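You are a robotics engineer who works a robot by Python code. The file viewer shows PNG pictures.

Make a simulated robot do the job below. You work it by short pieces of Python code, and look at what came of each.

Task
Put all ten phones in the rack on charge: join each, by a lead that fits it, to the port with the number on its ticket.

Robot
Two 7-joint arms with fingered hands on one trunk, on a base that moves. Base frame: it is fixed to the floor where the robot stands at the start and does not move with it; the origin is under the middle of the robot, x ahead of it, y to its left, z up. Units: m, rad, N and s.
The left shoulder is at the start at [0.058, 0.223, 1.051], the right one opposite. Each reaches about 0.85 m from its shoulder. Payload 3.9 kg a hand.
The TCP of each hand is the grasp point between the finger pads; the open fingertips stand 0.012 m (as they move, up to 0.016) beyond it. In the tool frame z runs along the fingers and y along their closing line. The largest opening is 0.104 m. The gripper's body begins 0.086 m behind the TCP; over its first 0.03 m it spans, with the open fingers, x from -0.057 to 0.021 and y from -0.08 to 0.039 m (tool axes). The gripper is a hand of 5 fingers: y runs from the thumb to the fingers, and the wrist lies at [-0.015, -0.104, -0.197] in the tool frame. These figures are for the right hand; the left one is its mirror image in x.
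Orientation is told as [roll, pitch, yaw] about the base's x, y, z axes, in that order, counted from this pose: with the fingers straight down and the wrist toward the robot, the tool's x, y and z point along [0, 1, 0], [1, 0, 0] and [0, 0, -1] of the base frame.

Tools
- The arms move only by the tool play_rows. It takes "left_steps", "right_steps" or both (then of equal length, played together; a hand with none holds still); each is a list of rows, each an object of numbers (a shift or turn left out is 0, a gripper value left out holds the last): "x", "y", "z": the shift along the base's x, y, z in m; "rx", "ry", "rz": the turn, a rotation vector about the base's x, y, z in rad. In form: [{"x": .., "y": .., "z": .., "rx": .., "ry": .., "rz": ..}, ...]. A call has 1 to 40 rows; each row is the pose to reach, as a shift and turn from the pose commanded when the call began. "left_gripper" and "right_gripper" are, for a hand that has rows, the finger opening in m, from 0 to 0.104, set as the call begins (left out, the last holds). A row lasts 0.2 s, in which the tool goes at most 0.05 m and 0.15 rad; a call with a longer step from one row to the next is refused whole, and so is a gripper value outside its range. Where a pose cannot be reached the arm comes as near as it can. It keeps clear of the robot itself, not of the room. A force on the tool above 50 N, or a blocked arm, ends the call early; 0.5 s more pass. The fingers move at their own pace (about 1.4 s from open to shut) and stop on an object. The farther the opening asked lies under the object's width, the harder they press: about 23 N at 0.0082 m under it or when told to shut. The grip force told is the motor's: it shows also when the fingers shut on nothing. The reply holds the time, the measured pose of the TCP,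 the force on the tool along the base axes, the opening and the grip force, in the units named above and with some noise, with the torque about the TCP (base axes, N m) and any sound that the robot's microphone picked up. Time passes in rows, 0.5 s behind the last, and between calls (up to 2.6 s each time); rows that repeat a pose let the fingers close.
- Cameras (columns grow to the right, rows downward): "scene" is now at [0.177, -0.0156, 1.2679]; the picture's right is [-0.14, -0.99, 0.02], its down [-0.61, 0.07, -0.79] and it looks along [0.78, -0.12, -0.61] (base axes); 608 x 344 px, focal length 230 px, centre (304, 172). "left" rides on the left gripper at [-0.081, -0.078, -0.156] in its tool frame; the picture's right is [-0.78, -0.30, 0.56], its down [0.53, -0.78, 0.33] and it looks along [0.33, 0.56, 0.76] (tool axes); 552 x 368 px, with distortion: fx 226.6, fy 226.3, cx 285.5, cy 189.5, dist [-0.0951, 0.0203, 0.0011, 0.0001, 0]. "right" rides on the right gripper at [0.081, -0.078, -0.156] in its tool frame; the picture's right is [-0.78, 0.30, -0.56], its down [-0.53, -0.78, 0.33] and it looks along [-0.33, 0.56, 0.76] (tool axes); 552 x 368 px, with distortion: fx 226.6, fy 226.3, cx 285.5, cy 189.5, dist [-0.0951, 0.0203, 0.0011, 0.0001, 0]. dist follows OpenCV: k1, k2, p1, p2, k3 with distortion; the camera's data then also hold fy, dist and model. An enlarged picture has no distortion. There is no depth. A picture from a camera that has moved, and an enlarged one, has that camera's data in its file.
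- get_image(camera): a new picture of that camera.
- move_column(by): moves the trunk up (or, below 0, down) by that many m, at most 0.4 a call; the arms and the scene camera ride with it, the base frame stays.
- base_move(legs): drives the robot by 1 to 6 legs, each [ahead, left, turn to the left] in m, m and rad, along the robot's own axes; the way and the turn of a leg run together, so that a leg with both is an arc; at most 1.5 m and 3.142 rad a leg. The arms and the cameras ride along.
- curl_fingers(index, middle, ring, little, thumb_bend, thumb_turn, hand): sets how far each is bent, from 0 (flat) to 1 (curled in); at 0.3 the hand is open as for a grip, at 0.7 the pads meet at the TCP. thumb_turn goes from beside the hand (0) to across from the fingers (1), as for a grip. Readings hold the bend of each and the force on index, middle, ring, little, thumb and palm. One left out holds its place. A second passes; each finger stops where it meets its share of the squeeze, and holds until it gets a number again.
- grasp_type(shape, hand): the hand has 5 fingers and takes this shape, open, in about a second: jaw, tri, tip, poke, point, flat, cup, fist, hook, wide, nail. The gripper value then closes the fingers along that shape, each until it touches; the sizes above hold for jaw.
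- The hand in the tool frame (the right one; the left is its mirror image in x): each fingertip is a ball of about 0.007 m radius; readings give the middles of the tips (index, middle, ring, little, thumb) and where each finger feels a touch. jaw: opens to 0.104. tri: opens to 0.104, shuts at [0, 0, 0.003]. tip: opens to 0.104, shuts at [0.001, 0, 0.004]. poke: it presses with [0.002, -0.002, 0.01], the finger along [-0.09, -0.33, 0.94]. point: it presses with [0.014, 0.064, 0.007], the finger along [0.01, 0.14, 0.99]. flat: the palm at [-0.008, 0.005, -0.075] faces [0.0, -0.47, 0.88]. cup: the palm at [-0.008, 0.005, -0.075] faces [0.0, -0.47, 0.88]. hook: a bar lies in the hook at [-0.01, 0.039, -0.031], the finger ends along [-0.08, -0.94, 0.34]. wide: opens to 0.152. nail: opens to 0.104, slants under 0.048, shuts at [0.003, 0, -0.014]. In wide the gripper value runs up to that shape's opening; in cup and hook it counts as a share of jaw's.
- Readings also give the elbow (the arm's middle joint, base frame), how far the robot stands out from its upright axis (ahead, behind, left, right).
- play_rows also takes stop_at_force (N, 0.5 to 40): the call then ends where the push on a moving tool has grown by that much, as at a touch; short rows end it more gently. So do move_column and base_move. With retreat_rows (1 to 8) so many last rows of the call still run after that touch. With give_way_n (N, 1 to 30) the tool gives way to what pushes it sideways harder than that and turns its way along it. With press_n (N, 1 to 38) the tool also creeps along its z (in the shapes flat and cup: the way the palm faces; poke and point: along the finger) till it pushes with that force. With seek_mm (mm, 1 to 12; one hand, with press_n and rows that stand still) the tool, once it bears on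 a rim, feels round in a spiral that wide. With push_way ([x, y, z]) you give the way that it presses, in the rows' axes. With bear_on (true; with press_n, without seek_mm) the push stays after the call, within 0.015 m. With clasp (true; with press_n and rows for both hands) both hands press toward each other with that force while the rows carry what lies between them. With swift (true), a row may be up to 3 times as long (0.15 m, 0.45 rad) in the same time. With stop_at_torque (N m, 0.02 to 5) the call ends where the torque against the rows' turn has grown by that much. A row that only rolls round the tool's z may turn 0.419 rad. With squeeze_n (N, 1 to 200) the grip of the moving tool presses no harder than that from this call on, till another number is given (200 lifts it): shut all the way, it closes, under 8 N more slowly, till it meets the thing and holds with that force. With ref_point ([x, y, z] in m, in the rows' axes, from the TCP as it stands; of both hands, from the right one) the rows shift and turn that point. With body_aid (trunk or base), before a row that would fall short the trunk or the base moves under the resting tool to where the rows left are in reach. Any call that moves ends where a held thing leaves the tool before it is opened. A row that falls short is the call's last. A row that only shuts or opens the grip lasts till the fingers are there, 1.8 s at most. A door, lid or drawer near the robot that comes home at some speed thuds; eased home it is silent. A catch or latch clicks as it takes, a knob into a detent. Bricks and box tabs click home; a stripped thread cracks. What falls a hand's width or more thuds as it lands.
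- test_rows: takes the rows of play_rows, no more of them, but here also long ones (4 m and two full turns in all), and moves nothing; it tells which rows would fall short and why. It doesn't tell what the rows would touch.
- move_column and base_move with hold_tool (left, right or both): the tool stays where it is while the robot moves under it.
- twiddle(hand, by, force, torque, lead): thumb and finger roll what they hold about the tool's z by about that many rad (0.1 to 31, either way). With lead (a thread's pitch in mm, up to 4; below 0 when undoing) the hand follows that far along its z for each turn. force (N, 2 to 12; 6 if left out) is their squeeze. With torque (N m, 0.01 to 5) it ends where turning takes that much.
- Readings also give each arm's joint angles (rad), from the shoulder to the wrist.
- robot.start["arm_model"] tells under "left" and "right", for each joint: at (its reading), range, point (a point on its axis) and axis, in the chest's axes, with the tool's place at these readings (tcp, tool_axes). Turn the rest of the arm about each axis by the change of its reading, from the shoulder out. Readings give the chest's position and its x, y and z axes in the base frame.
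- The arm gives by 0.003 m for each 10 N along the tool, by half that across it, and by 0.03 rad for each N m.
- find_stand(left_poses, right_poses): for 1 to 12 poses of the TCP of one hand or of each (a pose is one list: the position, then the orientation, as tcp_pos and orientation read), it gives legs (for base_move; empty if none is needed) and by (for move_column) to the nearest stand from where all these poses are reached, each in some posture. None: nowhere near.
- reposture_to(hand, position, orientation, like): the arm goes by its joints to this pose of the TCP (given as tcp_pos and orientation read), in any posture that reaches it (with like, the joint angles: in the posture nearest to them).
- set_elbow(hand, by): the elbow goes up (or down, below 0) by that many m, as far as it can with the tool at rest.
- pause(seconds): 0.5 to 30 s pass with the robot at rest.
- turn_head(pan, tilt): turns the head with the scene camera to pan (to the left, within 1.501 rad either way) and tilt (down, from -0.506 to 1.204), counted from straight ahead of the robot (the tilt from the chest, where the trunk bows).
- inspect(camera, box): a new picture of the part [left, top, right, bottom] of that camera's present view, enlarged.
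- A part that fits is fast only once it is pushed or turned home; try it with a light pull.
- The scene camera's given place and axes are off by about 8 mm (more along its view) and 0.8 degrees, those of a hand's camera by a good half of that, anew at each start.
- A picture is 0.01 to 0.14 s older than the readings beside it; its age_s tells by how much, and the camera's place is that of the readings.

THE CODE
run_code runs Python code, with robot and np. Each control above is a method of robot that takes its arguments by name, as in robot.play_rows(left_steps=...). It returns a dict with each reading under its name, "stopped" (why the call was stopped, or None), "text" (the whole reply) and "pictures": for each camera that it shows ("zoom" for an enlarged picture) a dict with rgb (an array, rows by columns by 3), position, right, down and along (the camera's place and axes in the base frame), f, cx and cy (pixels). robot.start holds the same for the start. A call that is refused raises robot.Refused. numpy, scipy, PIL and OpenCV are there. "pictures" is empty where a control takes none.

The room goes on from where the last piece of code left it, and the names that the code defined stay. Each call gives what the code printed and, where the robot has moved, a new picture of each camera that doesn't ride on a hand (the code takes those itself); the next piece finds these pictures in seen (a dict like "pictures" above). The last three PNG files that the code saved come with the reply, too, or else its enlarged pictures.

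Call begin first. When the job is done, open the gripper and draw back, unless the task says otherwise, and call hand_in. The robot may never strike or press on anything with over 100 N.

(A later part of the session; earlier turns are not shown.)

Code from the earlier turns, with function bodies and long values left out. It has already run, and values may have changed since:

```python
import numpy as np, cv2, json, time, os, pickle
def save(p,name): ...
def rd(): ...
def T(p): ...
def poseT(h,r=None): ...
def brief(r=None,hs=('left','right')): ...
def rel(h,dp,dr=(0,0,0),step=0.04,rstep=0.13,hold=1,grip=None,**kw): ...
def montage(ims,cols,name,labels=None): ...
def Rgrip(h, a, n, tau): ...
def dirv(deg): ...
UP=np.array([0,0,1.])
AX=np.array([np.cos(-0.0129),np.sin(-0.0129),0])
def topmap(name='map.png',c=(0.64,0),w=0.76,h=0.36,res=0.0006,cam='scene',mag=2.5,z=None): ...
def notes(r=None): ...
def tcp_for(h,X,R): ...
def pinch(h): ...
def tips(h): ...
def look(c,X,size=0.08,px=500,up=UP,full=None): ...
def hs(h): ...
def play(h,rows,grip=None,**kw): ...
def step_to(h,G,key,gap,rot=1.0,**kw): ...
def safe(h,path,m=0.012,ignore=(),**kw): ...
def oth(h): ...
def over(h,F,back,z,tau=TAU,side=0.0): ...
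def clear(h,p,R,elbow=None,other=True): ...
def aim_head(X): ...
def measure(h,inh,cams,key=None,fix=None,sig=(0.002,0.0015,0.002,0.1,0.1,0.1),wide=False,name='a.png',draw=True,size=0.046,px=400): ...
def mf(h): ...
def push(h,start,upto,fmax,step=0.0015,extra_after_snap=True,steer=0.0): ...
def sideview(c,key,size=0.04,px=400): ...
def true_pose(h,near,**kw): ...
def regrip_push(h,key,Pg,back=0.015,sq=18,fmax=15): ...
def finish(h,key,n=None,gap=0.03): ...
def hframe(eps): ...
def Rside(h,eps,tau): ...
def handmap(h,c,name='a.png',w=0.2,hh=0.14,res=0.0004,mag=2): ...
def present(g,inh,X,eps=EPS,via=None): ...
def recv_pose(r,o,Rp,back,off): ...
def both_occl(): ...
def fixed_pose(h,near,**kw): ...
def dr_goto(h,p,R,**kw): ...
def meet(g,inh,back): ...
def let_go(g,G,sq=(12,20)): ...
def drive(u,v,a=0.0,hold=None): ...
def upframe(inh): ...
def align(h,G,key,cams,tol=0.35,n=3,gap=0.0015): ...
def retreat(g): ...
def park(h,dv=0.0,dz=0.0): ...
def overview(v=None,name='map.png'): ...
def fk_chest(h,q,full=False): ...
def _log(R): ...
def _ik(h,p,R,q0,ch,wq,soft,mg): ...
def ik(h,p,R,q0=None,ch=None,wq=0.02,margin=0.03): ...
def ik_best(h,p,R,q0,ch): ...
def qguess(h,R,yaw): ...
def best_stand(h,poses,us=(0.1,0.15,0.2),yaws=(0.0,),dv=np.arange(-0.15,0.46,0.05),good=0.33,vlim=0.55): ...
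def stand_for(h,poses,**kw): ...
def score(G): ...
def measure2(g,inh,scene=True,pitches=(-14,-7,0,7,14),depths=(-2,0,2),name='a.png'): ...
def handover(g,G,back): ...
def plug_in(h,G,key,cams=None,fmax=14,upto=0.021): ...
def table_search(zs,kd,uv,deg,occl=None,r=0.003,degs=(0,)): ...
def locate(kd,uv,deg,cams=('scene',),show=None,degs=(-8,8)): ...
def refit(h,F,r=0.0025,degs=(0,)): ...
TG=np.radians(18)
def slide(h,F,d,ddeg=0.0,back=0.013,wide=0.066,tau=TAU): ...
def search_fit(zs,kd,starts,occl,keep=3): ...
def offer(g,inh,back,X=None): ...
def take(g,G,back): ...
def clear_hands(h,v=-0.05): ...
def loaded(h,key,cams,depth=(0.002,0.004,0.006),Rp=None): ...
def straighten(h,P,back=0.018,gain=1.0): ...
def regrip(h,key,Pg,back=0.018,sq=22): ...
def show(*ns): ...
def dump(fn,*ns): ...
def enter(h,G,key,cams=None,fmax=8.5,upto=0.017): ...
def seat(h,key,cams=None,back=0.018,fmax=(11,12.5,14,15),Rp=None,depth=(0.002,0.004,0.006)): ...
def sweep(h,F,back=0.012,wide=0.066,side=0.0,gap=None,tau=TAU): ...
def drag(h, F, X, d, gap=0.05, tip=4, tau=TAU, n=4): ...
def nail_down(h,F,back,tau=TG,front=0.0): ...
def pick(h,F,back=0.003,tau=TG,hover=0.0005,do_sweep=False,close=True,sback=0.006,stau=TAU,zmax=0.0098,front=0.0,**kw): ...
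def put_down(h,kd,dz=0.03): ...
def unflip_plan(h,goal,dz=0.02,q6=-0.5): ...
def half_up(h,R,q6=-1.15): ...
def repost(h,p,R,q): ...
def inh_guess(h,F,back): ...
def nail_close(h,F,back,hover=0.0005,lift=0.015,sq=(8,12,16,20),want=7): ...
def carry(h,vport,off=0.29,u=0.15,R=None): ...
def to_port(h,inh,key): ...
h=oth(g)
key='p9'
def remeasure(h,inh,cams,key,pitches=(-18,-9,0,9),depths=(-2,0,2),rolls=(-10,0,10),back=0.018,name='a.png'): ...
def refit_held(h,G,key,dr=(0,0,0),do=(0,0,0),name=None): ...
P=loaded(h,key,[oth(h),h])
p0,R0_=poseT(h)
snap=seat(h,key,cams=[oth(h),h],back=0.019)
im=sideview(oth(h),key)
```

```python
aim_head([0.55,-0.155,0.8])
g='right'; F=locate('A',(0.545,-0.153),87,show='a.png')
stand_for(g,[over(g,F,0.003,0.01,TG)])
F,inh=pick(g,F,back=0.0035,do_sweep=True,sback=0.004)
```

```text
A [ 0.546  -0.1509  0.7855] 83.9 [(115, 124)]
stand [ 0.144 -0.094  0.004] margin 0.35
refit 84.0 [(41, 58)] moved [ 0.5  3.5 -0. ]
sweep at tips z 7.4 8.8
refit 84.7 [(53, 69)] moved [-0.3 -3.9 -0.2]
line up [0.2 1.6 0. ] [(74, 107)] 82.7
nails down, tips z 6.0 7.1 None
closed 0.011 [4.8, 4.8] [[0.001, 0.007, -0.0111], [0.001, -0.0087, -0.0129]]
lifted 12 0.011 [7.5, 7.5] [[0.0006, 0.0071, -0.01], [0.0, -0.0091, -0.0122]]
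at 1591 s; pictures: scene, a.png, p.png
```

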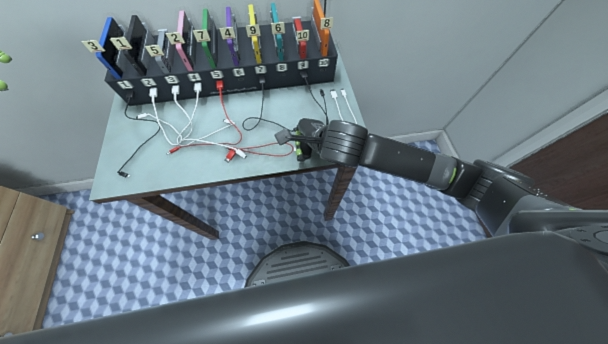

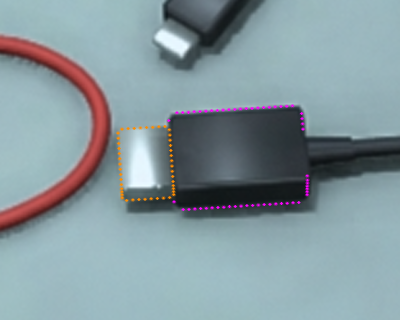

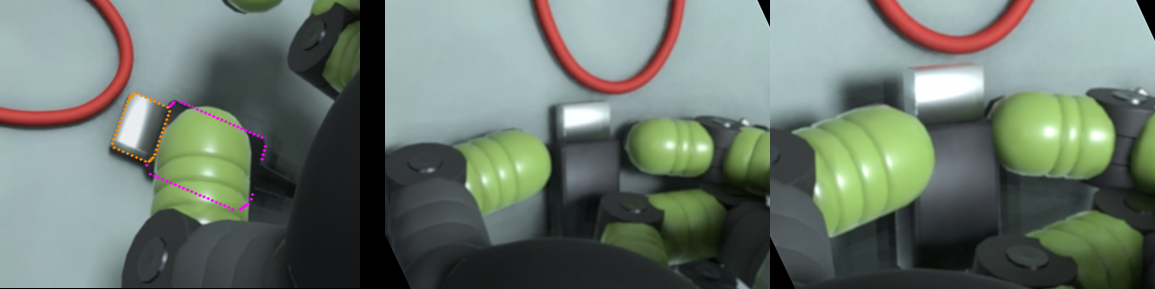

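```python
rel(g,[0.02,0,0.05],step=0.02,hold=0); drive(0.15,-0.17,hold=g)
G=offer(g,inh,0.019,X=[0.625,-0.17,0.935])
```

```text
base [ 0.1511 -0.173   0.0005] 
  fix right [ 0.3 -0.  -0.4 -0.3  0.2 -0.5] n 5 worst 0.04
  fix left [-0.4  0.9  0.2  0.5 -0.9  0.1] n 5 worst 0.06
plug shift [0.2 1.  1.3] [-0.2  0.5  3.5] [(49, 61), (53, 60), (102, 103)] giver pinch [-3.8 -0.7  5.7]
at 1607 s; pictures: scene, a.png
```

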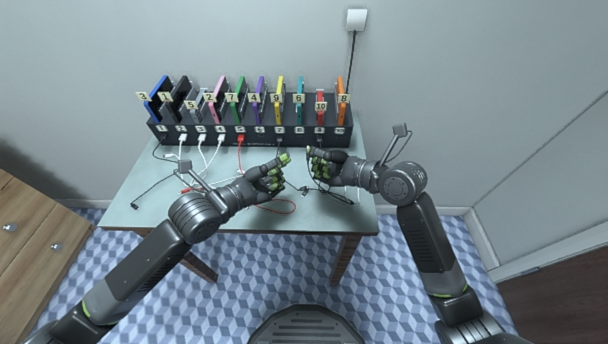

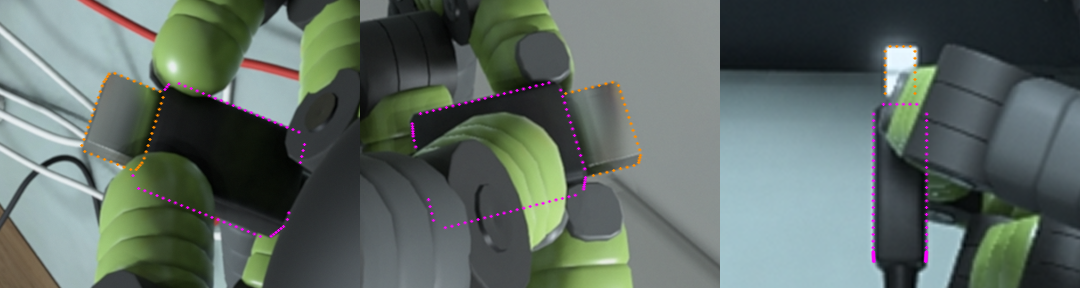

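```python
inh=handover(g,G,0.019); h=oth(g); key='p8'
G=to_port(h,inh,key)
```

```text
in place [-0.1  1.2  0.3] [7.7, 7.7] [[0.002, 0.0244, 0.0118], None, None, None, None] 
receiver closed 0.0078 [6.2, 5.8] [-0.4  0.3 -0.1] contact-centre [[0.6, -5.2, -0.3], [-0.6, 6.1, 1.4]]
held 0.0074 [9.7, 0.0, 0.0, 0.0, 9.5, 0.0] contact-centre [[0.7, -3.0, 0.3], [-0.5, 4.8, 0.6]] 
half up 0.2 [0.227, 0.244, -0.541, 2.264, 0.187, -1.182, 2.628]
base [ 0.1502 -0.2647  0.0015] 
half up 0.1 [0.222, 0.469, -0.377, 2.353, 0.38, -1.267, 2.604]
base [ 0.149  -0.3537 -0.0055] 
half up 0.1 [0.15, 0.71, -0.168, 2.363, 0.6, -1.25, 2.55]
base [ 0.1485 -0.4374 -0.0005] 
[-0.049, 0.88, 0.11, 2.265, 0.892, -1.061, 2.372]
  fix left [ 0.3  0.1  0.9 -0.1 -0.1 -0.3] n 5 worst 0.05
  fix right [ 0.5 -0.7 -1.2 -0.2  0.9 -1.2] n 5 worst 0.04
plug shift [-0.3 -0.   4.2] [13.7 -6.1  2.9] [(95, 99), (63, 81)] pinch in plug [-19.    0.2  -2.2]
  tip-socket mm (in,left,up) [-35.41   0.64   3.97] rot deg (roll,pitch,yaw) [13.9 -6.1  2.7]
at 1648 s; pictures: scene, a.png
```

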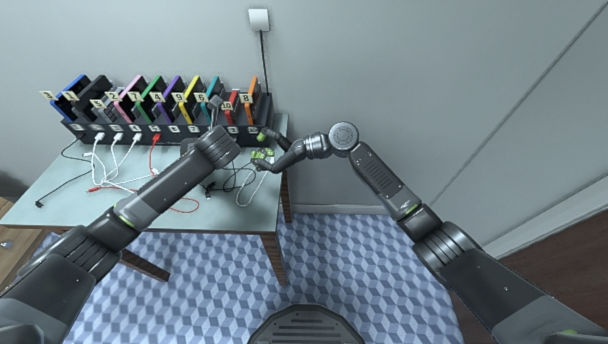

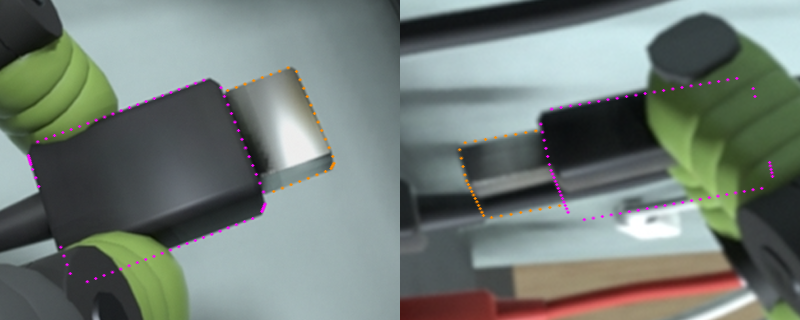

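```python
G=refit_held(h,G,key,(-13,0,0),(0,0,-0.0015),name='b.png')
SG=(0.0008,0.0008,0.0008,0.01,0.03,0.03)
step_to(h,G,key,0.012,rot=1.0); print(notes(),rd()[h+'_joint angles'])
G=measure(h,G['inh'],[h,oth(h)],key,sig=SG)
```

```text
refit [(75, 97), (72, 88)] 3145 pinch in plug [-19.3  -0.4  -0.1]
  tip-socket mm (in,left,up) [-35.01   1.15   2.91] rot deg (roll,pitch,yaw) [ 0.1 -8.1  0.6]
 [0.862, 0.52, -0.822, 1.6, 0.084, -1.854, 2.227]
  fix left [ 0.2 -0.3 -0.7  1.1 -1.  -0.5] n 5 worst 0.07
  fix right [ 0.5 -0.6 -1.3 -0.   0.6 -1.1] n 5 worst 0.03
plug shift [ 0.3 -1.3  0.3] [-1.8 -2.5 -5.1] [(68, 95), (79, 87)] pinch in plug [-19.6  -0.9   0.5]
  tip-socket mm (in,left,up) [-12.47  -3.36   2.35] rot deg (roll,pitch,yaw) [-2.  -2.8 -4.8]
at 1650 s; pictures: scene, b.png, a.png
```

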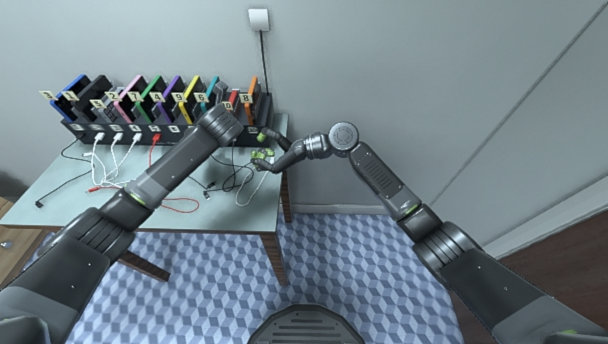

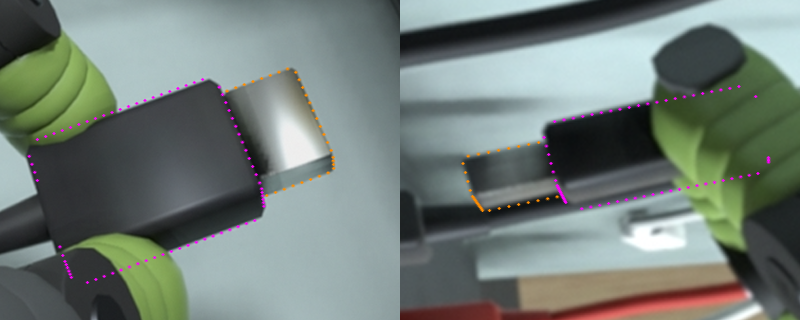

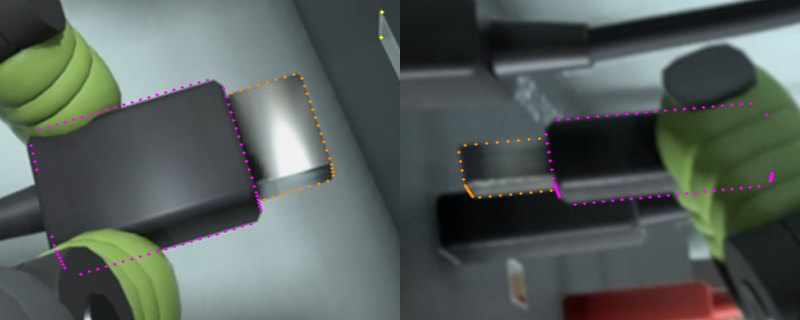

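```python
hs(h); print(rd()[h+'_touch'][0::4],rd()[h+'_fingertips'][0::4])
code='''
SG=(0.0008,0.0008,0.0008,0.01,0.03,0.03)
def align(h,G,key,cams,tol=0.35,n=4,gap=0.0015,fix=None):
    step_to(h,G,key,gap+0.001,rot=0.9)
    for i in range(n):
        G=measure(h,G['inh'],cams,key,name=None,sig=SG,fix=fix); e,w=G['err']
        if max(abs(e[1]),abs(e[2]))<tol and abs(w).max()<3: break
        if i==n-1: print('NOT SETTLED'); break
        step_to(h,G,key,gap,rot=0.6 if abs(w).max()>2.5 else 0.0)
    return G
'''
open('/workdir/runs/start0/lib58.py','w').write(code); exec(code)
G,res=enter(h,G,key,fmax=6,upto=0.009); print(res); hs(h)
```

```text
left pinch [ 0.7383 -0.1491  0.8336] tips z 51.8 52.0 F [ 0.3 -0.3  0. ] meanF [ 0.1  -0.06 -0.05] gap 0.0079 grip 8.9 ff [9.4, 0.0, 0.0, 0.1, 9.5, 0.1] 
[[-0.0015, 0.0083, 0.0039], [0.0004, -0.0084, 0.0028]] [[-0.0024, 0.0117, 0.0051], [-0.0003, -0.0131, 0.0038]]
  fix left [0. 0. 0. 0. 0. 0.] n 0 worst None
   FEW LANDMARKS   fix left [0. 0. 0. 0. 0. 0.] [] 

  fix right [ 0.4 -0.7 -1.3 -0.1  1.1 -1.7] n 5 worst 0.08
plug shift [ 0.5  0.6 -0. ] [-0.7 -0.1  2.5] [(69, 96), (45, 61)] pinch in plug [-20.2  -0.6   0.6]
  tip-socket mm (in,left,up) [-2.15  1.68 -0.39] rot deg (roll,pitch,yaw) [-0.8 -0.3  1.8]
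  fix left [0. 0. 0. 0. 0. 0.] n 0 worst None
   FEW LANDMARKS   fix left [0. 0. 0. 0. 0. 0.] [] 

  fix right [ 0.4 -0.5 -1.3  0.   0.5 -1.5] n 5 worst 0.06
plug shift [ 0.1 -0.2  0.9] [-0.2  0.3  0.7] [(68, 95), (62, 72)] pinch in plug [-20.3  -0.2  -0.4]
  tip-socket mm (in,left,up) [-1.54  0.21  0.28] rot deg (roll,pitch,yaw) [-1.   0.1  2.4]
push  1.0:[-1.8, 0.1, -0.1]  2.5:[-2.4, 0.3, 0.1]  4.0:[-3.1, 0.5, -0.1]  5.5:[-5.1, 0.2, -0.0]  7.0:[-6.1, 0.5, -0.0]
(0.006999999999999999, False, None)
left pinch [ 0.7563 -0.1485  0.8305] tips z 49.8 48.9 F [-6.9  1.2 -1. ] meanF [-6.13  0.49 -0.04] gap 0.0075 grip 20.3 ff [20.8, 0.0, 0.0, 0.0, 19.9, 0.0]
at 1658 s; pictures: scene, a.png
```

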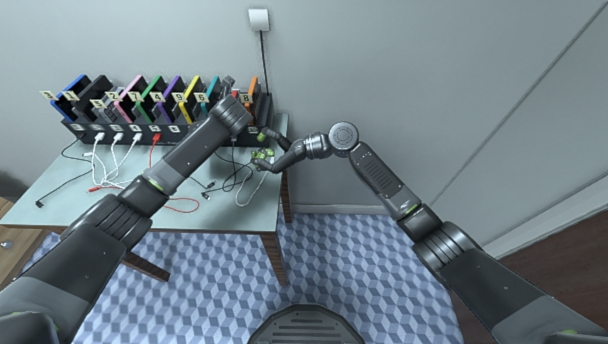

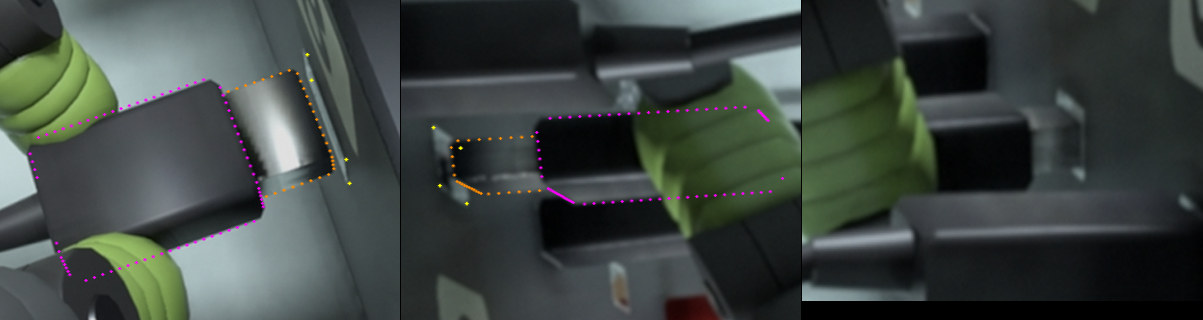

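```python
p0,R0_=poseT(h); print({k:(round(v[0],3),v[1]) for k,v in clear(h,p0+AX*0.01,R0_,T(rd()[h+'_elbow'])).items() if v[0]<0.04})
snap=seat(h,key,cams=[oth(h),h],back=0.019); print(snap)
```

```text
{'rack': (0.004, 0), 'phones': (0.014, 2), 'tickets': (0.022, 13), 'p7': (0.027, 5), 'p9': (0.006, 2), 'other': (0.024, 12)}
  fix right [ 0.5 -0.7 -1.2 -0.3  1.  -1.2] n 4 worst 0.05
  fix left [0. 0. 0. 0. 0. 0.] n 0 worst None
   FEW LANDMARKS   fix left [0. 0. 0. 0. 0. 0.] [] 

  tip-socket mm (in,left,up) [ 3.09  0.76 -0.35] rot deg (roll,pitch,yaw) [-1.4 -0.8  3.5]
  fit [(37, 51), (43, 67)]
straighten by [0.  1.8 0.4] [-6.8 -0.   0.1] 
push  1.0:[-7.4, -0.7, 0.1]  2.0:[-8.8, -0.2, 0.2]  3.0:[-10.2, -0.8, -0.0]  4.0:[-11.5, -0.5, 0.0]
  fix right [ 0.2 -0.6 -0.1  0.3  0.7 -1.2] n 4 worst 0.03
  fix left [0. 0. 0. 0. 0. 0.] n 0 worst None
   FEW LANDMARKS   fix left [0. 0. 0. 0. 0. 0.] [] 

  tip-socket mm (in,left,up) [ 4.02  0.56 -0.3 ] rot deg (roll,pitch,yaw) [-0.3  1.3  2.2]
  fit [(29, 37), (38, 62)]
straighten by [ 0.   1.1 -0.7] [-11.7  -1.2   0.2] 
push  1.0:[-11.9, -1.8, 0.2]  2.0:[-9.6, -1.7, 0.4] heard: snap
True
at 1667 s; pictures: scene, b.png
```

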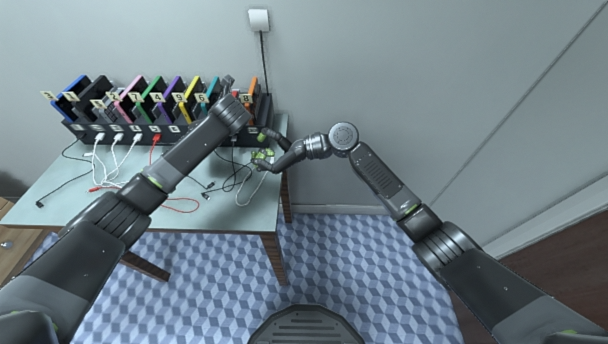

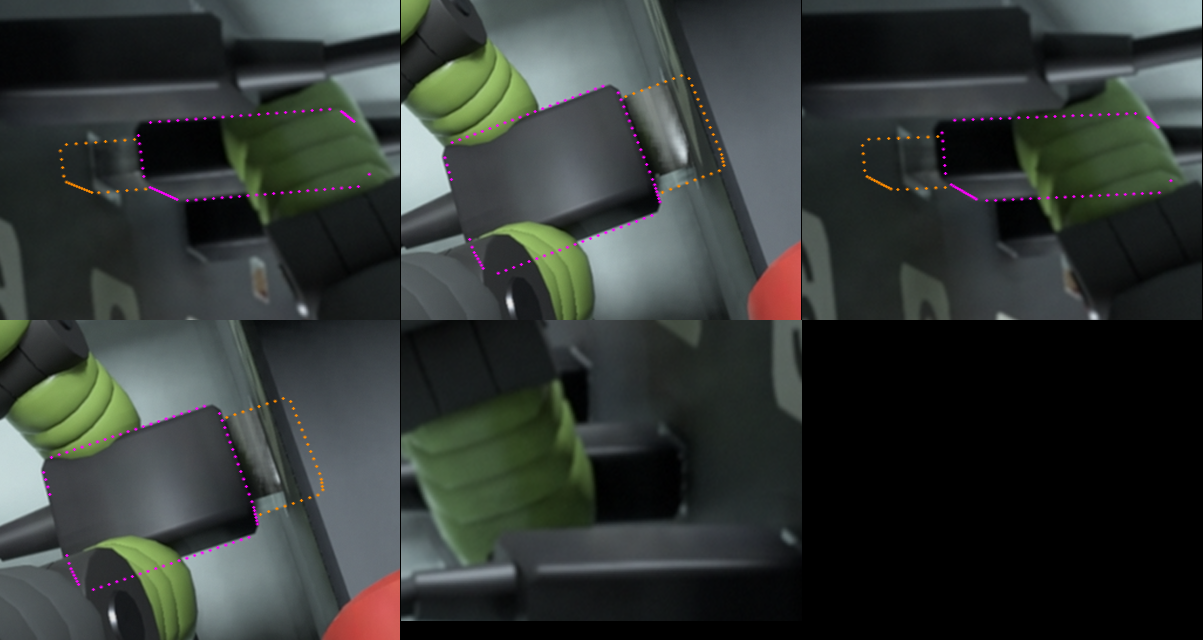

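```python
finish(h,key,gap=0.02); im=sideview(oth(h),key); clear_hands(h,v=-0.1); overview(); save(im,'a.png')
```

```text
pushed 9.7 pull [ 1.9 -1.7  0.4] 
base [ 0.1501 -0.0989  0.0035]
at 1696 s; pictures: scene, map.png, a.png
```

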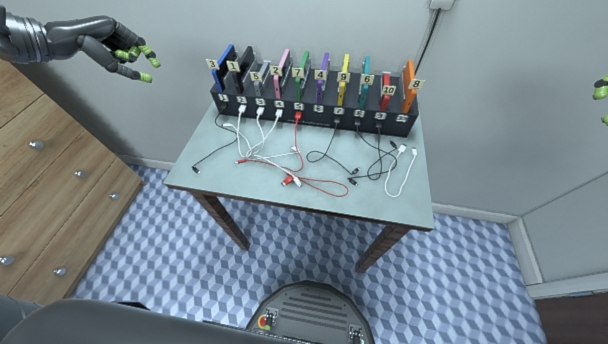

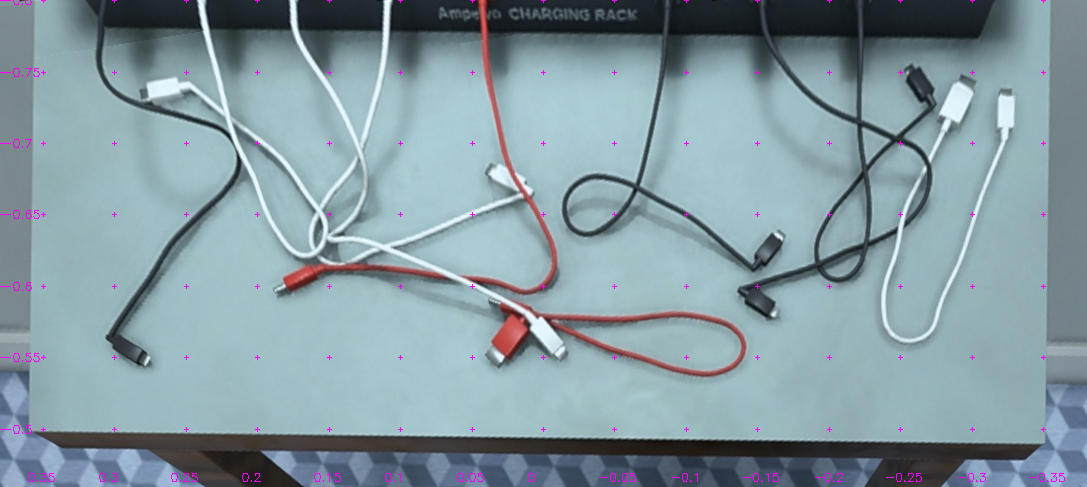

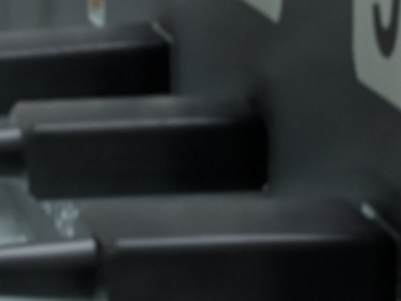

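```python
aim_head([0.72,-0.29,0.8])
F=locate('A',(0.737,-0.293),-25,show='a.png')
for tau in np.radians([18,22]):
  for hh in('left','right'):
    print(hh,best_stand(hh,[over(hh,F,0.003,0.01,tau)]),{k:round(v[0],3) for k,v in clear(hh,*over(hh,F,0.004,0.008,tau),other=False).items() if v[0]<0.05})
```

```text
A [ 0.7371 -0.2933  0.7854] -25.5 [(101, 120)]
left (array([ 0.15 , -0.291,  0.   ]), 0.4) {'table': 0.0, 'rack': 0.022, 'phones': 0.034, 'tickets': 0.049, 'p9': 0.021}
right (array([0.15 , 0.107, 0.   ]), 0.33) {'table': -0.001, 'rack': 0.02, 'phones': -0.013, 'tickets': -0.013, 'p9': 0.016}
left (array([ 0.15 , -0.291,  0.   ]), 0.41) {'table': 0.0, 'rack': 0.025, 'phones': 0.039, 'p9': 0.02}
right (array([0.15 , 0.157, 0.   ]), 0.37) {'table': -0.001, 'rack': 0.02, 'phones': -0.011, 'tickets': -0.024, 'p9': 0.016}
at 1697 s; pictures: scene, a.png
```

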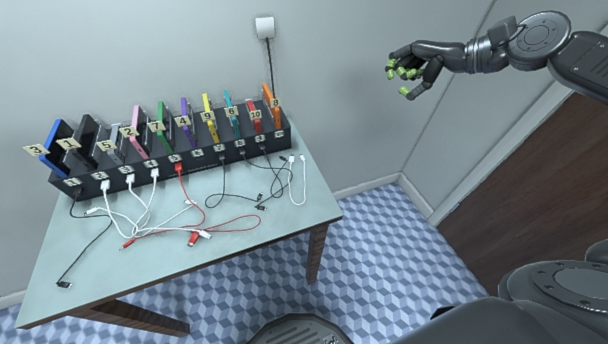

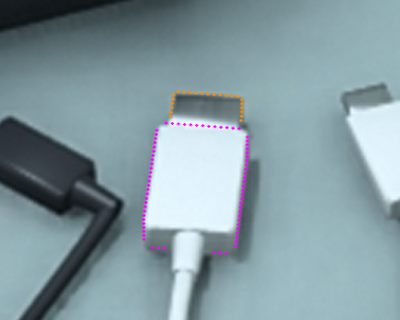

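```python
g='left'; drive(0.15,-0.291)
F,inh=pick(g,F,back=0.0035)
```

```text
base [ 0.1533 -0.2955  0.0005] 
refit -25.2 [(72, 74)] moved [ 0.2 -0.3 -0.1]
line up [ 0.9 -0.   0. ] [(89, 110)] -25.1
nails down, tips z 12.1 13.0 [[0.0029, 0.0204, -0.0079], None, None, None, None]
at 1710 s; pictures: scene, p.png
```

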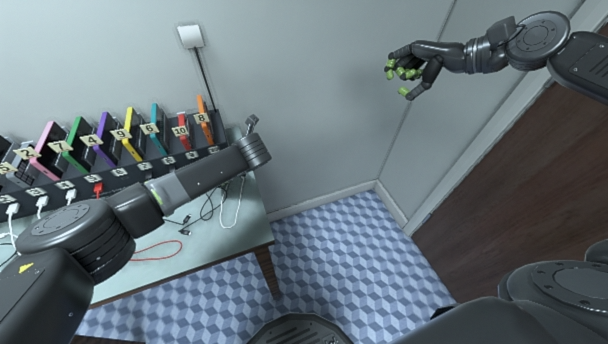

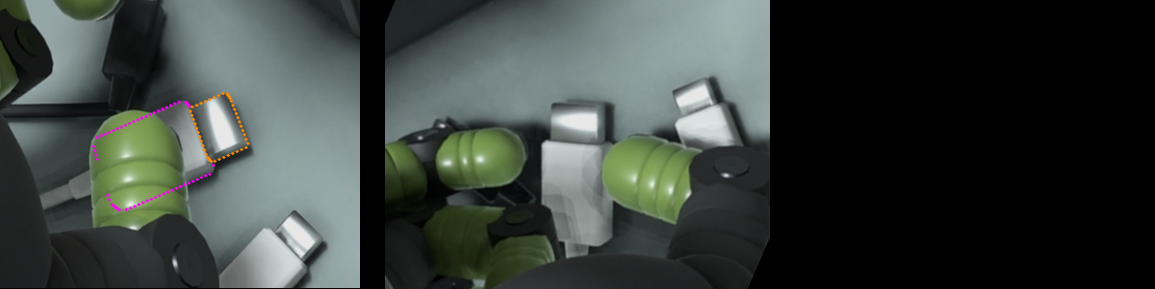

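```python
rel(g,[0,0,0.02],step=0.01,hold=0)
print({k:round(v[0],3) for k,v in clear(g,*over(g,F,-0.009,0.008,TG),other=False).items() if v[0]<0.05})
F,inh=pick(g,F,back=0.003,front=0.012)
```

```text
{'table': -0.001, 'rack': 0.009, 'phones': 0.024, 'tickets': 0.05, 'p9': 0.031}
refit -25.0 [(79, 83)] moved [ 0.5  0.5 -0.1]
line up [0.5 0.4 0. ] [(87, 109)] -24.9
nails down, tips z 8.8 11.0 [None, None, None, None, [0.0023, -0.0242, -0.0095]]
slid [ 0.   0.4 -0.2] 
nails down, tips z 10.0 12.1 [[0.0022, 0.0263, -0.0105], None, None, None, [-0.0005, -0.0286, -0.0089]]
at 1719 s; pictures: scene, p.png
```

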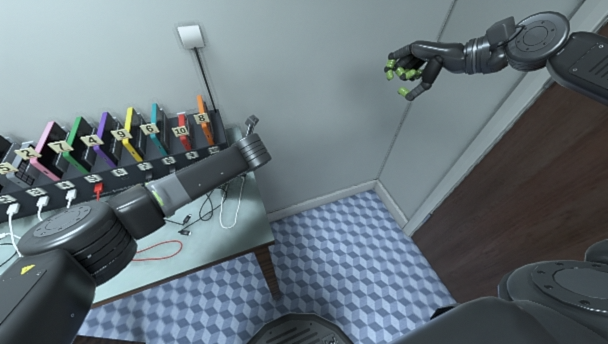

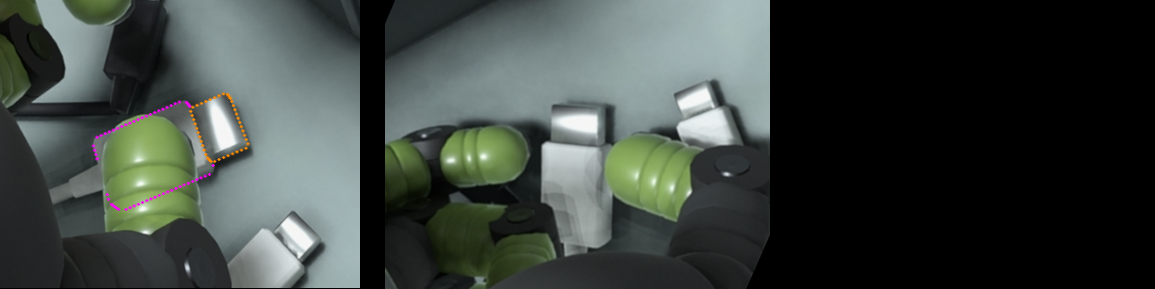

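```python
rel(g,[0,0,0.03],step=0.01,hold=0)
F,inh=pick(g,F,back=0.003,do_sweep=True,sback=0.001,wide=0.052,gap=0.018)
```

```text
refit -26.0 [(43, 51)] moved [ 0.6  0.5 -0.4]
sweep at tips z 7.6 9.2
refit -25.7 [(74, 79)] moved [-1.1 -0.6  0. ]
line up [ 0.9 -0.4  0. ] [(91, 110)] -25.5
nails down, tips z 7.5 9.0 [None, None, None, None, [0.0032, -0.0402, -0.0116]]
closed 0.0111 [4.7, 5.5] [[-0.0007, 0.0065, -0.0091], [0.0001, -0.009, -0.0088]]
lifted 12 0.0102 [7.4, 8.2] [[0.0001, 0.0061, -0.0083], [-0.0009, -0.0098, -0.008]]
at 1746 s; pictures: scene, p.png
```

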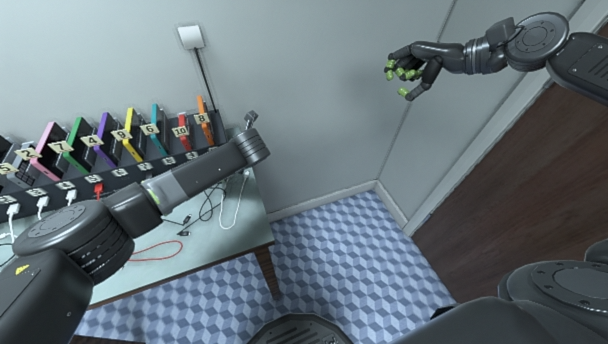

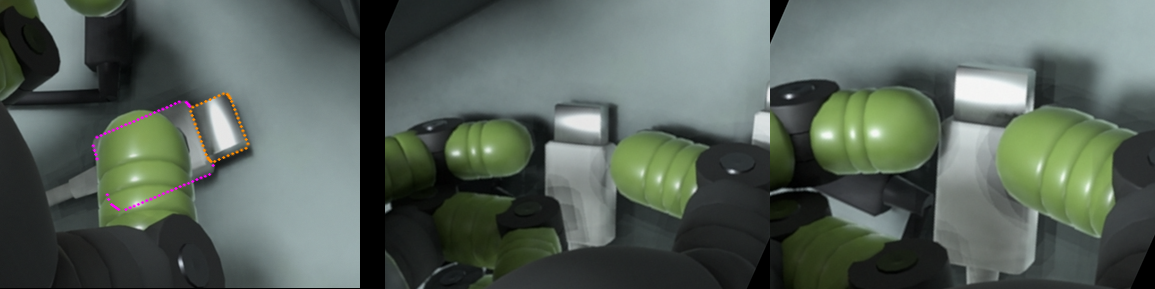

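```python
p0,R0_=poseT(g); c=pinch(g); X=np.array([0.565,-0.205,c[2]]); R1=Rgrip(g,dirv(-70),UP,TG)
safe(g,[(p0+[-0.03,0,0.03],R0_),(tcp_for(g,X+[0,0,0.03],R1),R1),(tcp_for(g,X,R1),R1)],m=0.004,step=0.02,rstep=0.1); hs(g)
put_down(g,'A',0.02); F=dict(F,o=np.r_[(X+dirv(-70)*0.003)[:2],F['o'][2]],deg=-70)
handmap(g,F['o'],'a.png',w=0.2,hh=0.16,res=0.0004,mag=2);
```

```text
follow left err [ 3.9 -1.5  3.1] [ 0.001 -0.002 -0.001] stopped in row 15 (left hand): the held thing left the tool; the commanded pose is now the measured one
Traceback (most recent call last):
  File "code163", line 2, in <module>
    safe(g,[(p0+[-0.03,0,0.03],R0_),(tcp_for(g,X+[0,0,0.03],R1),R1),(tcp_for(g,X,R1),R1)],m=0.004,step=0.02,rstep=0.1); hs(g)
    ~~~~^^^^^^^^^^^^^^^^^^^^^^^^^^^^^^^^^^^^^^^^^^^^^^^^^^^^^^^^^^^^^^^^^^^^^^^^^^^^^^^^^^^^^^^^^^^^^^^^^^^^^^^^^^^^^^
Unsafe: left did not arrive: [ 0.0039 -0.0015  0.0031] [ 0.0005 -0.0019 -0.0014] stopped in row 15 (left hand): the held thing left the tool; the commanded pose is now the measured one q [1.183, 0.712, -1.698, 2.192, 0.328, -1.421, 2.098]
at 1750 s; pictures: scene
```

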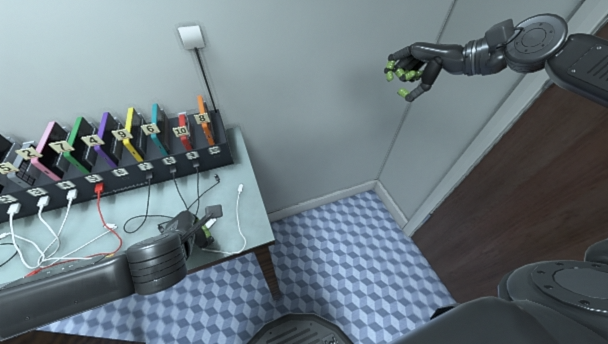

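```python
rel(g,[0,0,0.05],step=0.02,hold=0); park(g,0.15,0.05); aim_head([0.62,-0.23,0.8])
topmap('map.png',c=(0.63,-0.2),w=0.34,h=0.3,res=0.0004);
```

```text
at 1756 s; pictures: scene, map.png
```

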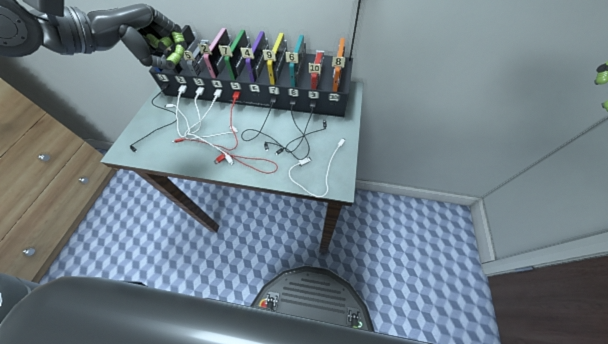

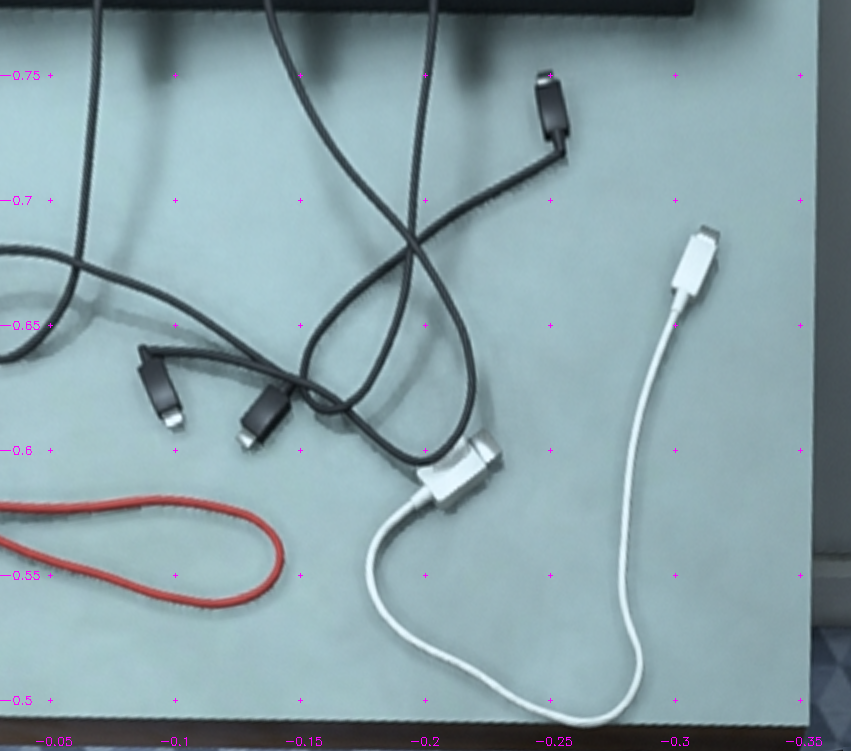

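```python
F=locate('A',(0.596,-0.219),-55,show='a.png')
stand_for(g,[over(g,F,0.003,0.01,TG)])
F,inh=pick(g,F,back=0.003,front=0.024,close=False)
```

```text
A [ 0.5956 -0.2217  0.7855] -54.3 [(96, 119)]
stand [ 0.153 -0.295  0.001] margin 0.43
refit -52.5 [(74, 88)] moved [ 2.8  1.7 -0.1]
line up [ 0.1 -0.3  0. ] [(75, 107)] -51.8
nails down, tips z 7.4 8.0 None
slid [-0.3 -0.6  0.2] 
nails down, tips z 5.2 6.7 None
at 1769 s; pictures: scene, a.png, p.png
```

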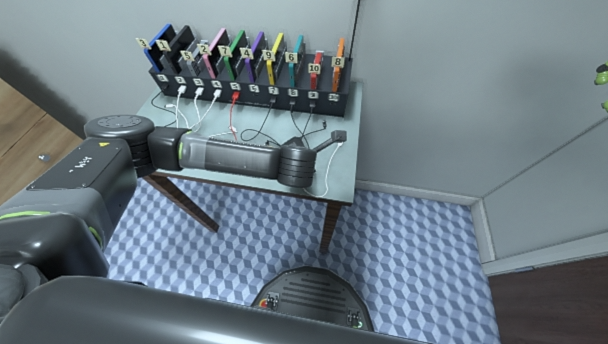

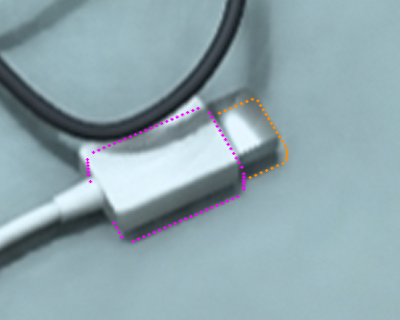

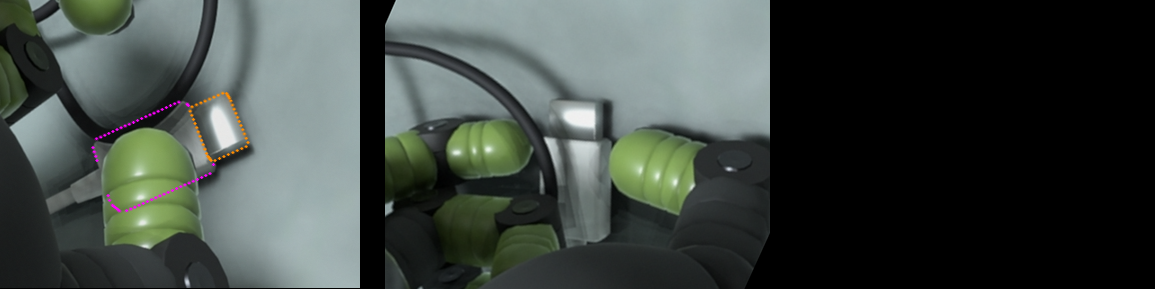

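```python
l=np.cross(UP,dirv(F['deg']))
rel(g,UP*0.0095,step=0.005,hold=0); rel(g,l*0.055,step=0.008,hold=1); print(mf(g).round(1)); rel(g,-l*0.008+UP*0.01,step=0.01,hold=0); rel(g,UP*0.06,step=0.02,hold=1)
park(g,0.15,0.05); topmap('map.png',c=(0.63,-0.2),w=0.34,h=0.3,res=0.0004);
```

```text
[ 0.2 -0.2 -0.2]
at 1777 s; pictures: scene, map.png
```

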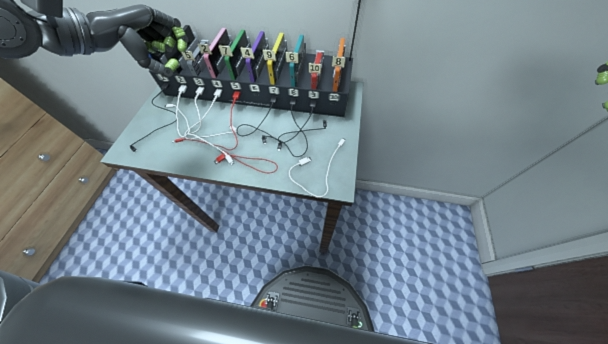

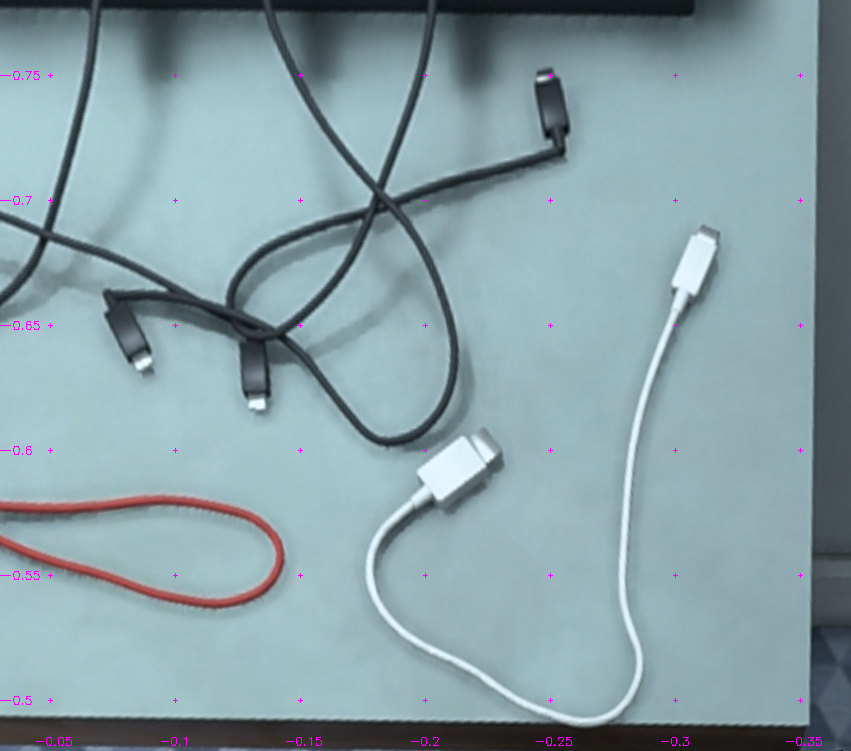

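```python
F,inh=pick(g,F,back=0.003,do_sweep=True,sback=0.002,wide=0.08,gap=0.0175,close=False)
```

```text
refit -52.2 [(40, 61)] moved [ 1.9 -3.3 -0.3]
sweep at tips z 7.2 7.5
refit -52.0 [(68, 81)] moved [-1.9  2.9 -0.2]
line up [0.8 0.2 0. ] [(92, 109)] -52.0
nails down, tips z 6.5 6.4 [None, None, None, None, [0.0013, -0.0211, -0.0076]]
at 1802 s; pictures: scene, p.png
```

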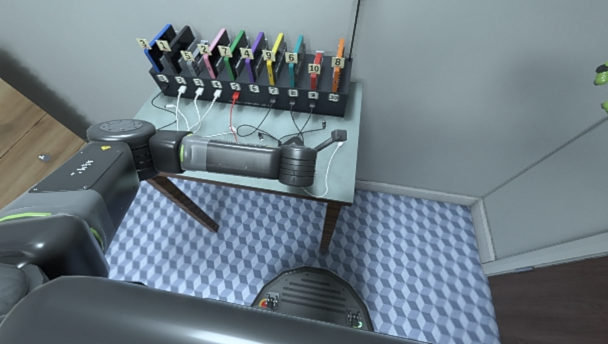

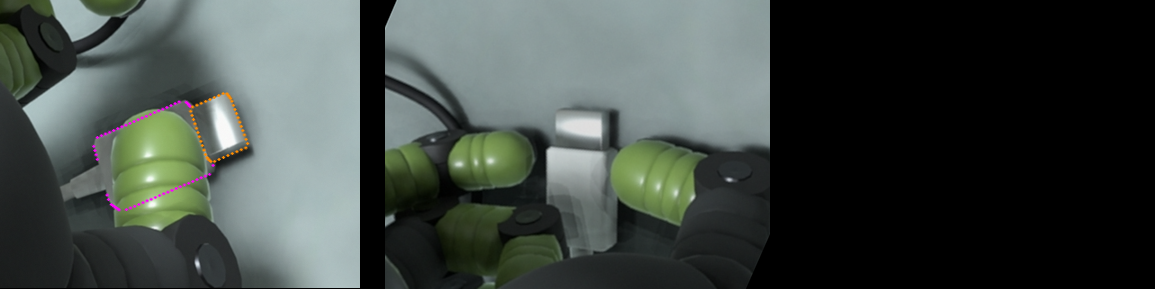

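```python
inh=nail_close(g,F,0.003); save(look(g,pinch(g),0.06,px=384,up=dirv(F['deg']))[0],'p.png')
G=offer(g,inh,0.019,X=[0.625,-0.27,0.935])
```

```text
closed 0.0117 [3.2, 3.2] [[-0.002, 0.0085, -0.0122], [-0.0014, -0.0075, -0.0134]]
lifted 20 0.0106 [8.4, 8.3] [[-0.0008, 0.0071, -0.0099], [-0.0022, -0.0089, -0.0116]] 
  fix left [ 0.2  1.  -0.2  0.8  0.7  0.2] n 5 worst 0.07
  fix right [-0.4 -0.6 -0.2  0.3 -0.7 -0.2] n 5 worst 0.09
plug shift [ 1.4 -0.2  2.6] [-1.9 -3.2  3.2] [(51, 67), (66, 76), (67, 88)] giver pinch [-4.2  0.3  4.7]
at 1827 s; pictures: scene, p.png, a.png
```

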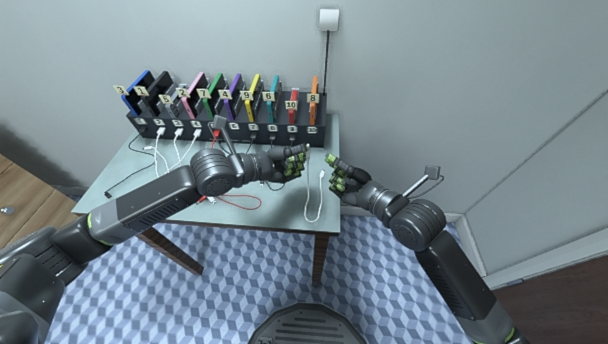

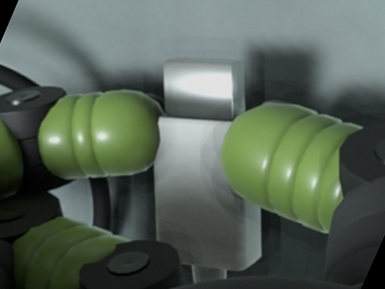

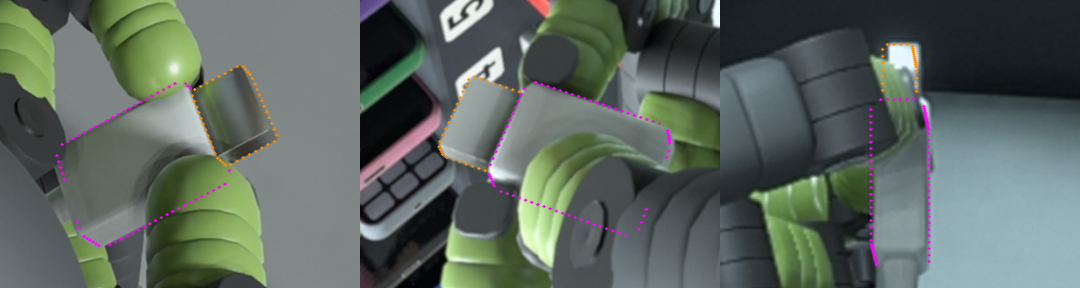

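```python
inh=handover(g,G,0.019); h=oth(g); key='p6'
G=to_port(h,inh,key)
```

```text
touch between the hands [-1.6 -3.8 -1. ] short by 0.0027
in place [-1.5 -4.7 -0.1] [17.7, 22.0] [None, None, None, None, [0.0046, -0.0263, 0.0123]] 
receiver closed 0.0119 [4.4, 6.2] [-1.7 -2.5  0.2] contact-centre [[-1.9, -5.6, -1.4], [0.7, 3.9, 3.0]]
Traceback (most recent call last):
  File "code169", line 1, in <module>
    inh=handover(g,G,0.019); h=oth(g); key='p6'
Unsafe: receiver on an edge
at 1835 s; pictures: scene
```

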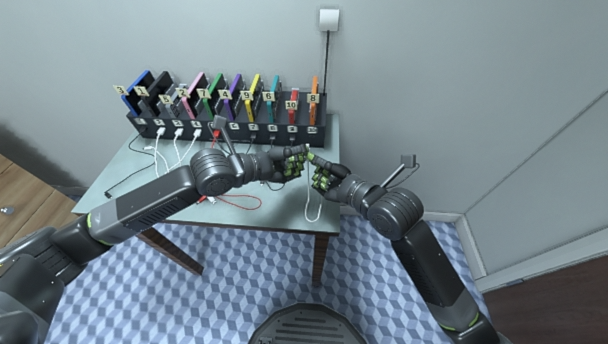

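```python
r=oth(g); hs(g); hs(r); c=G['o']-G['R'][:,0]*0.01
montage([look(x,c,0.06,400)[0] for x in(g,r,'scene')],3,'a.png')
for x in(g,r):
    print(x,[(((t-G['o'])@G['R'])*1000).round(1) for t in tips(x)],rd()[x+'_touch'][0::4])
```

```text
left pinch [ 0.6224 -0.2603  0.9343] tips z 144.5 164.3 F [0.6 1.2 0.1] meanF [ 1.63  2.55 -0.18] gap 0.009 grip 20.5 ff [18.3, 0.1, 0.0, 0.0, 19.4, 0.1] 
right pinch [ 0.6102 -0.2668  0.9282] tips z 133.7 157.5 F [-1.1 -2.2  0.3] meanF [-1.67 -2.46  0.2 ] gap 0.0119 grip 4.7 ff [4.4, 0.0, 0.1, 0.0, 6.2, 0.0] 
left [array([-0.6, 10.5,  3.7]), array([ -4.4, -13.8,   5. ])] [[-0.0061, 0.0074, -0.011], [-0.0027, -0.0086, -0.0118]]
right [array([-16.2,  15.1,  -1.9]), array([-18.3, -12.7,  -2. ])] [[-0.0002, 0.0095, 0.0028], [0.0008, -0.0088, 0.0059]]
at 1835 s; pictures: a.png
```

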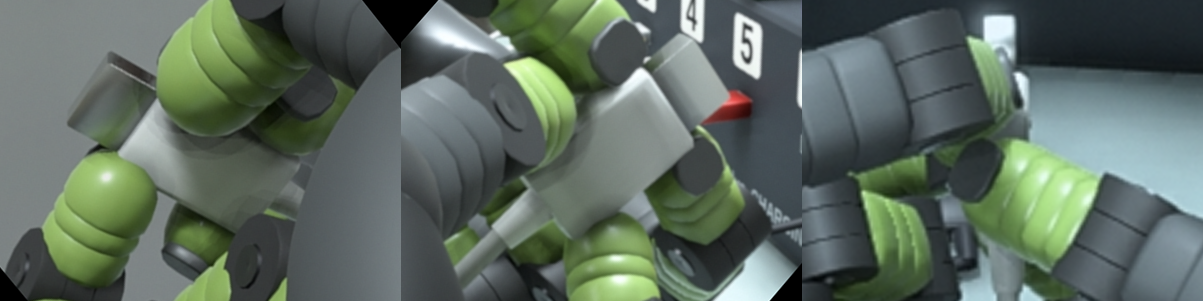

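```python
play(r,[{}]*4,grip=0.018,squeeze_n=5)
rel(r,-G['R'][:,0]*0.002,step=0.002,hold=2); print(mf(r).round(1)); rel(r,G['R'][:,2]*0.002,step=0.001,hold=3); print(mf(r).round(1),rd().get(r+'_touch'))
play(r,[{}]*7,grip=0.0,squeeze_n=5); t=np.array(rd()[r+'_fingertips']); c=rd().get(r+'_touch')
print('receiver closed',rd()[r+'_finger_gap'],rd()[r+'_finger forces'][0::4],mf(r).round(1),'contact-centre',[None if c is None or c[i] is None else ((np.array(c[i])-t[i])*1000).round(1).tolist() for i in(0,4)])
c=G['o']-G['R'][:,0]*0.01
montage([look(x,c,0.06,400)[0] for x in(g,r,'scene')],3,'a.png')
for x in(g,r):
    print(x,[(((t-G['o'])@G['R'])*1000).round(1) for t in tips(x)],rd()[x+'_touch'][0::4])
```

```text
[-0.2 -0.2  1. ]
[-0.4 -0.8  0.3] [None, None, None, None, [0.0005, -0.0114, 0.0077]]
receiver closed 0.0108 [5.1, 5.7] [-0.6 -0.4  0.1] contact-centre [[0.0, -5.5, -1.2], [-0.9, 5.5, 2.4]]
left [array([-2.3, 10.9,  4. ]), array([ -3.8, -14.6,   4. ])] [[-0.003, 0.0075, -0.0112], [-0.0032, -0.0087, -0.0097]]
right [array([-20.3,  15.1,   1.4]), array([-20.8, -12.1,   0. ])] [[0.0004, 0.0087, 0.0032], [-0.0002, -0.0075, 0.0054]]
at 1840 s; pictures: scene, a.png
```

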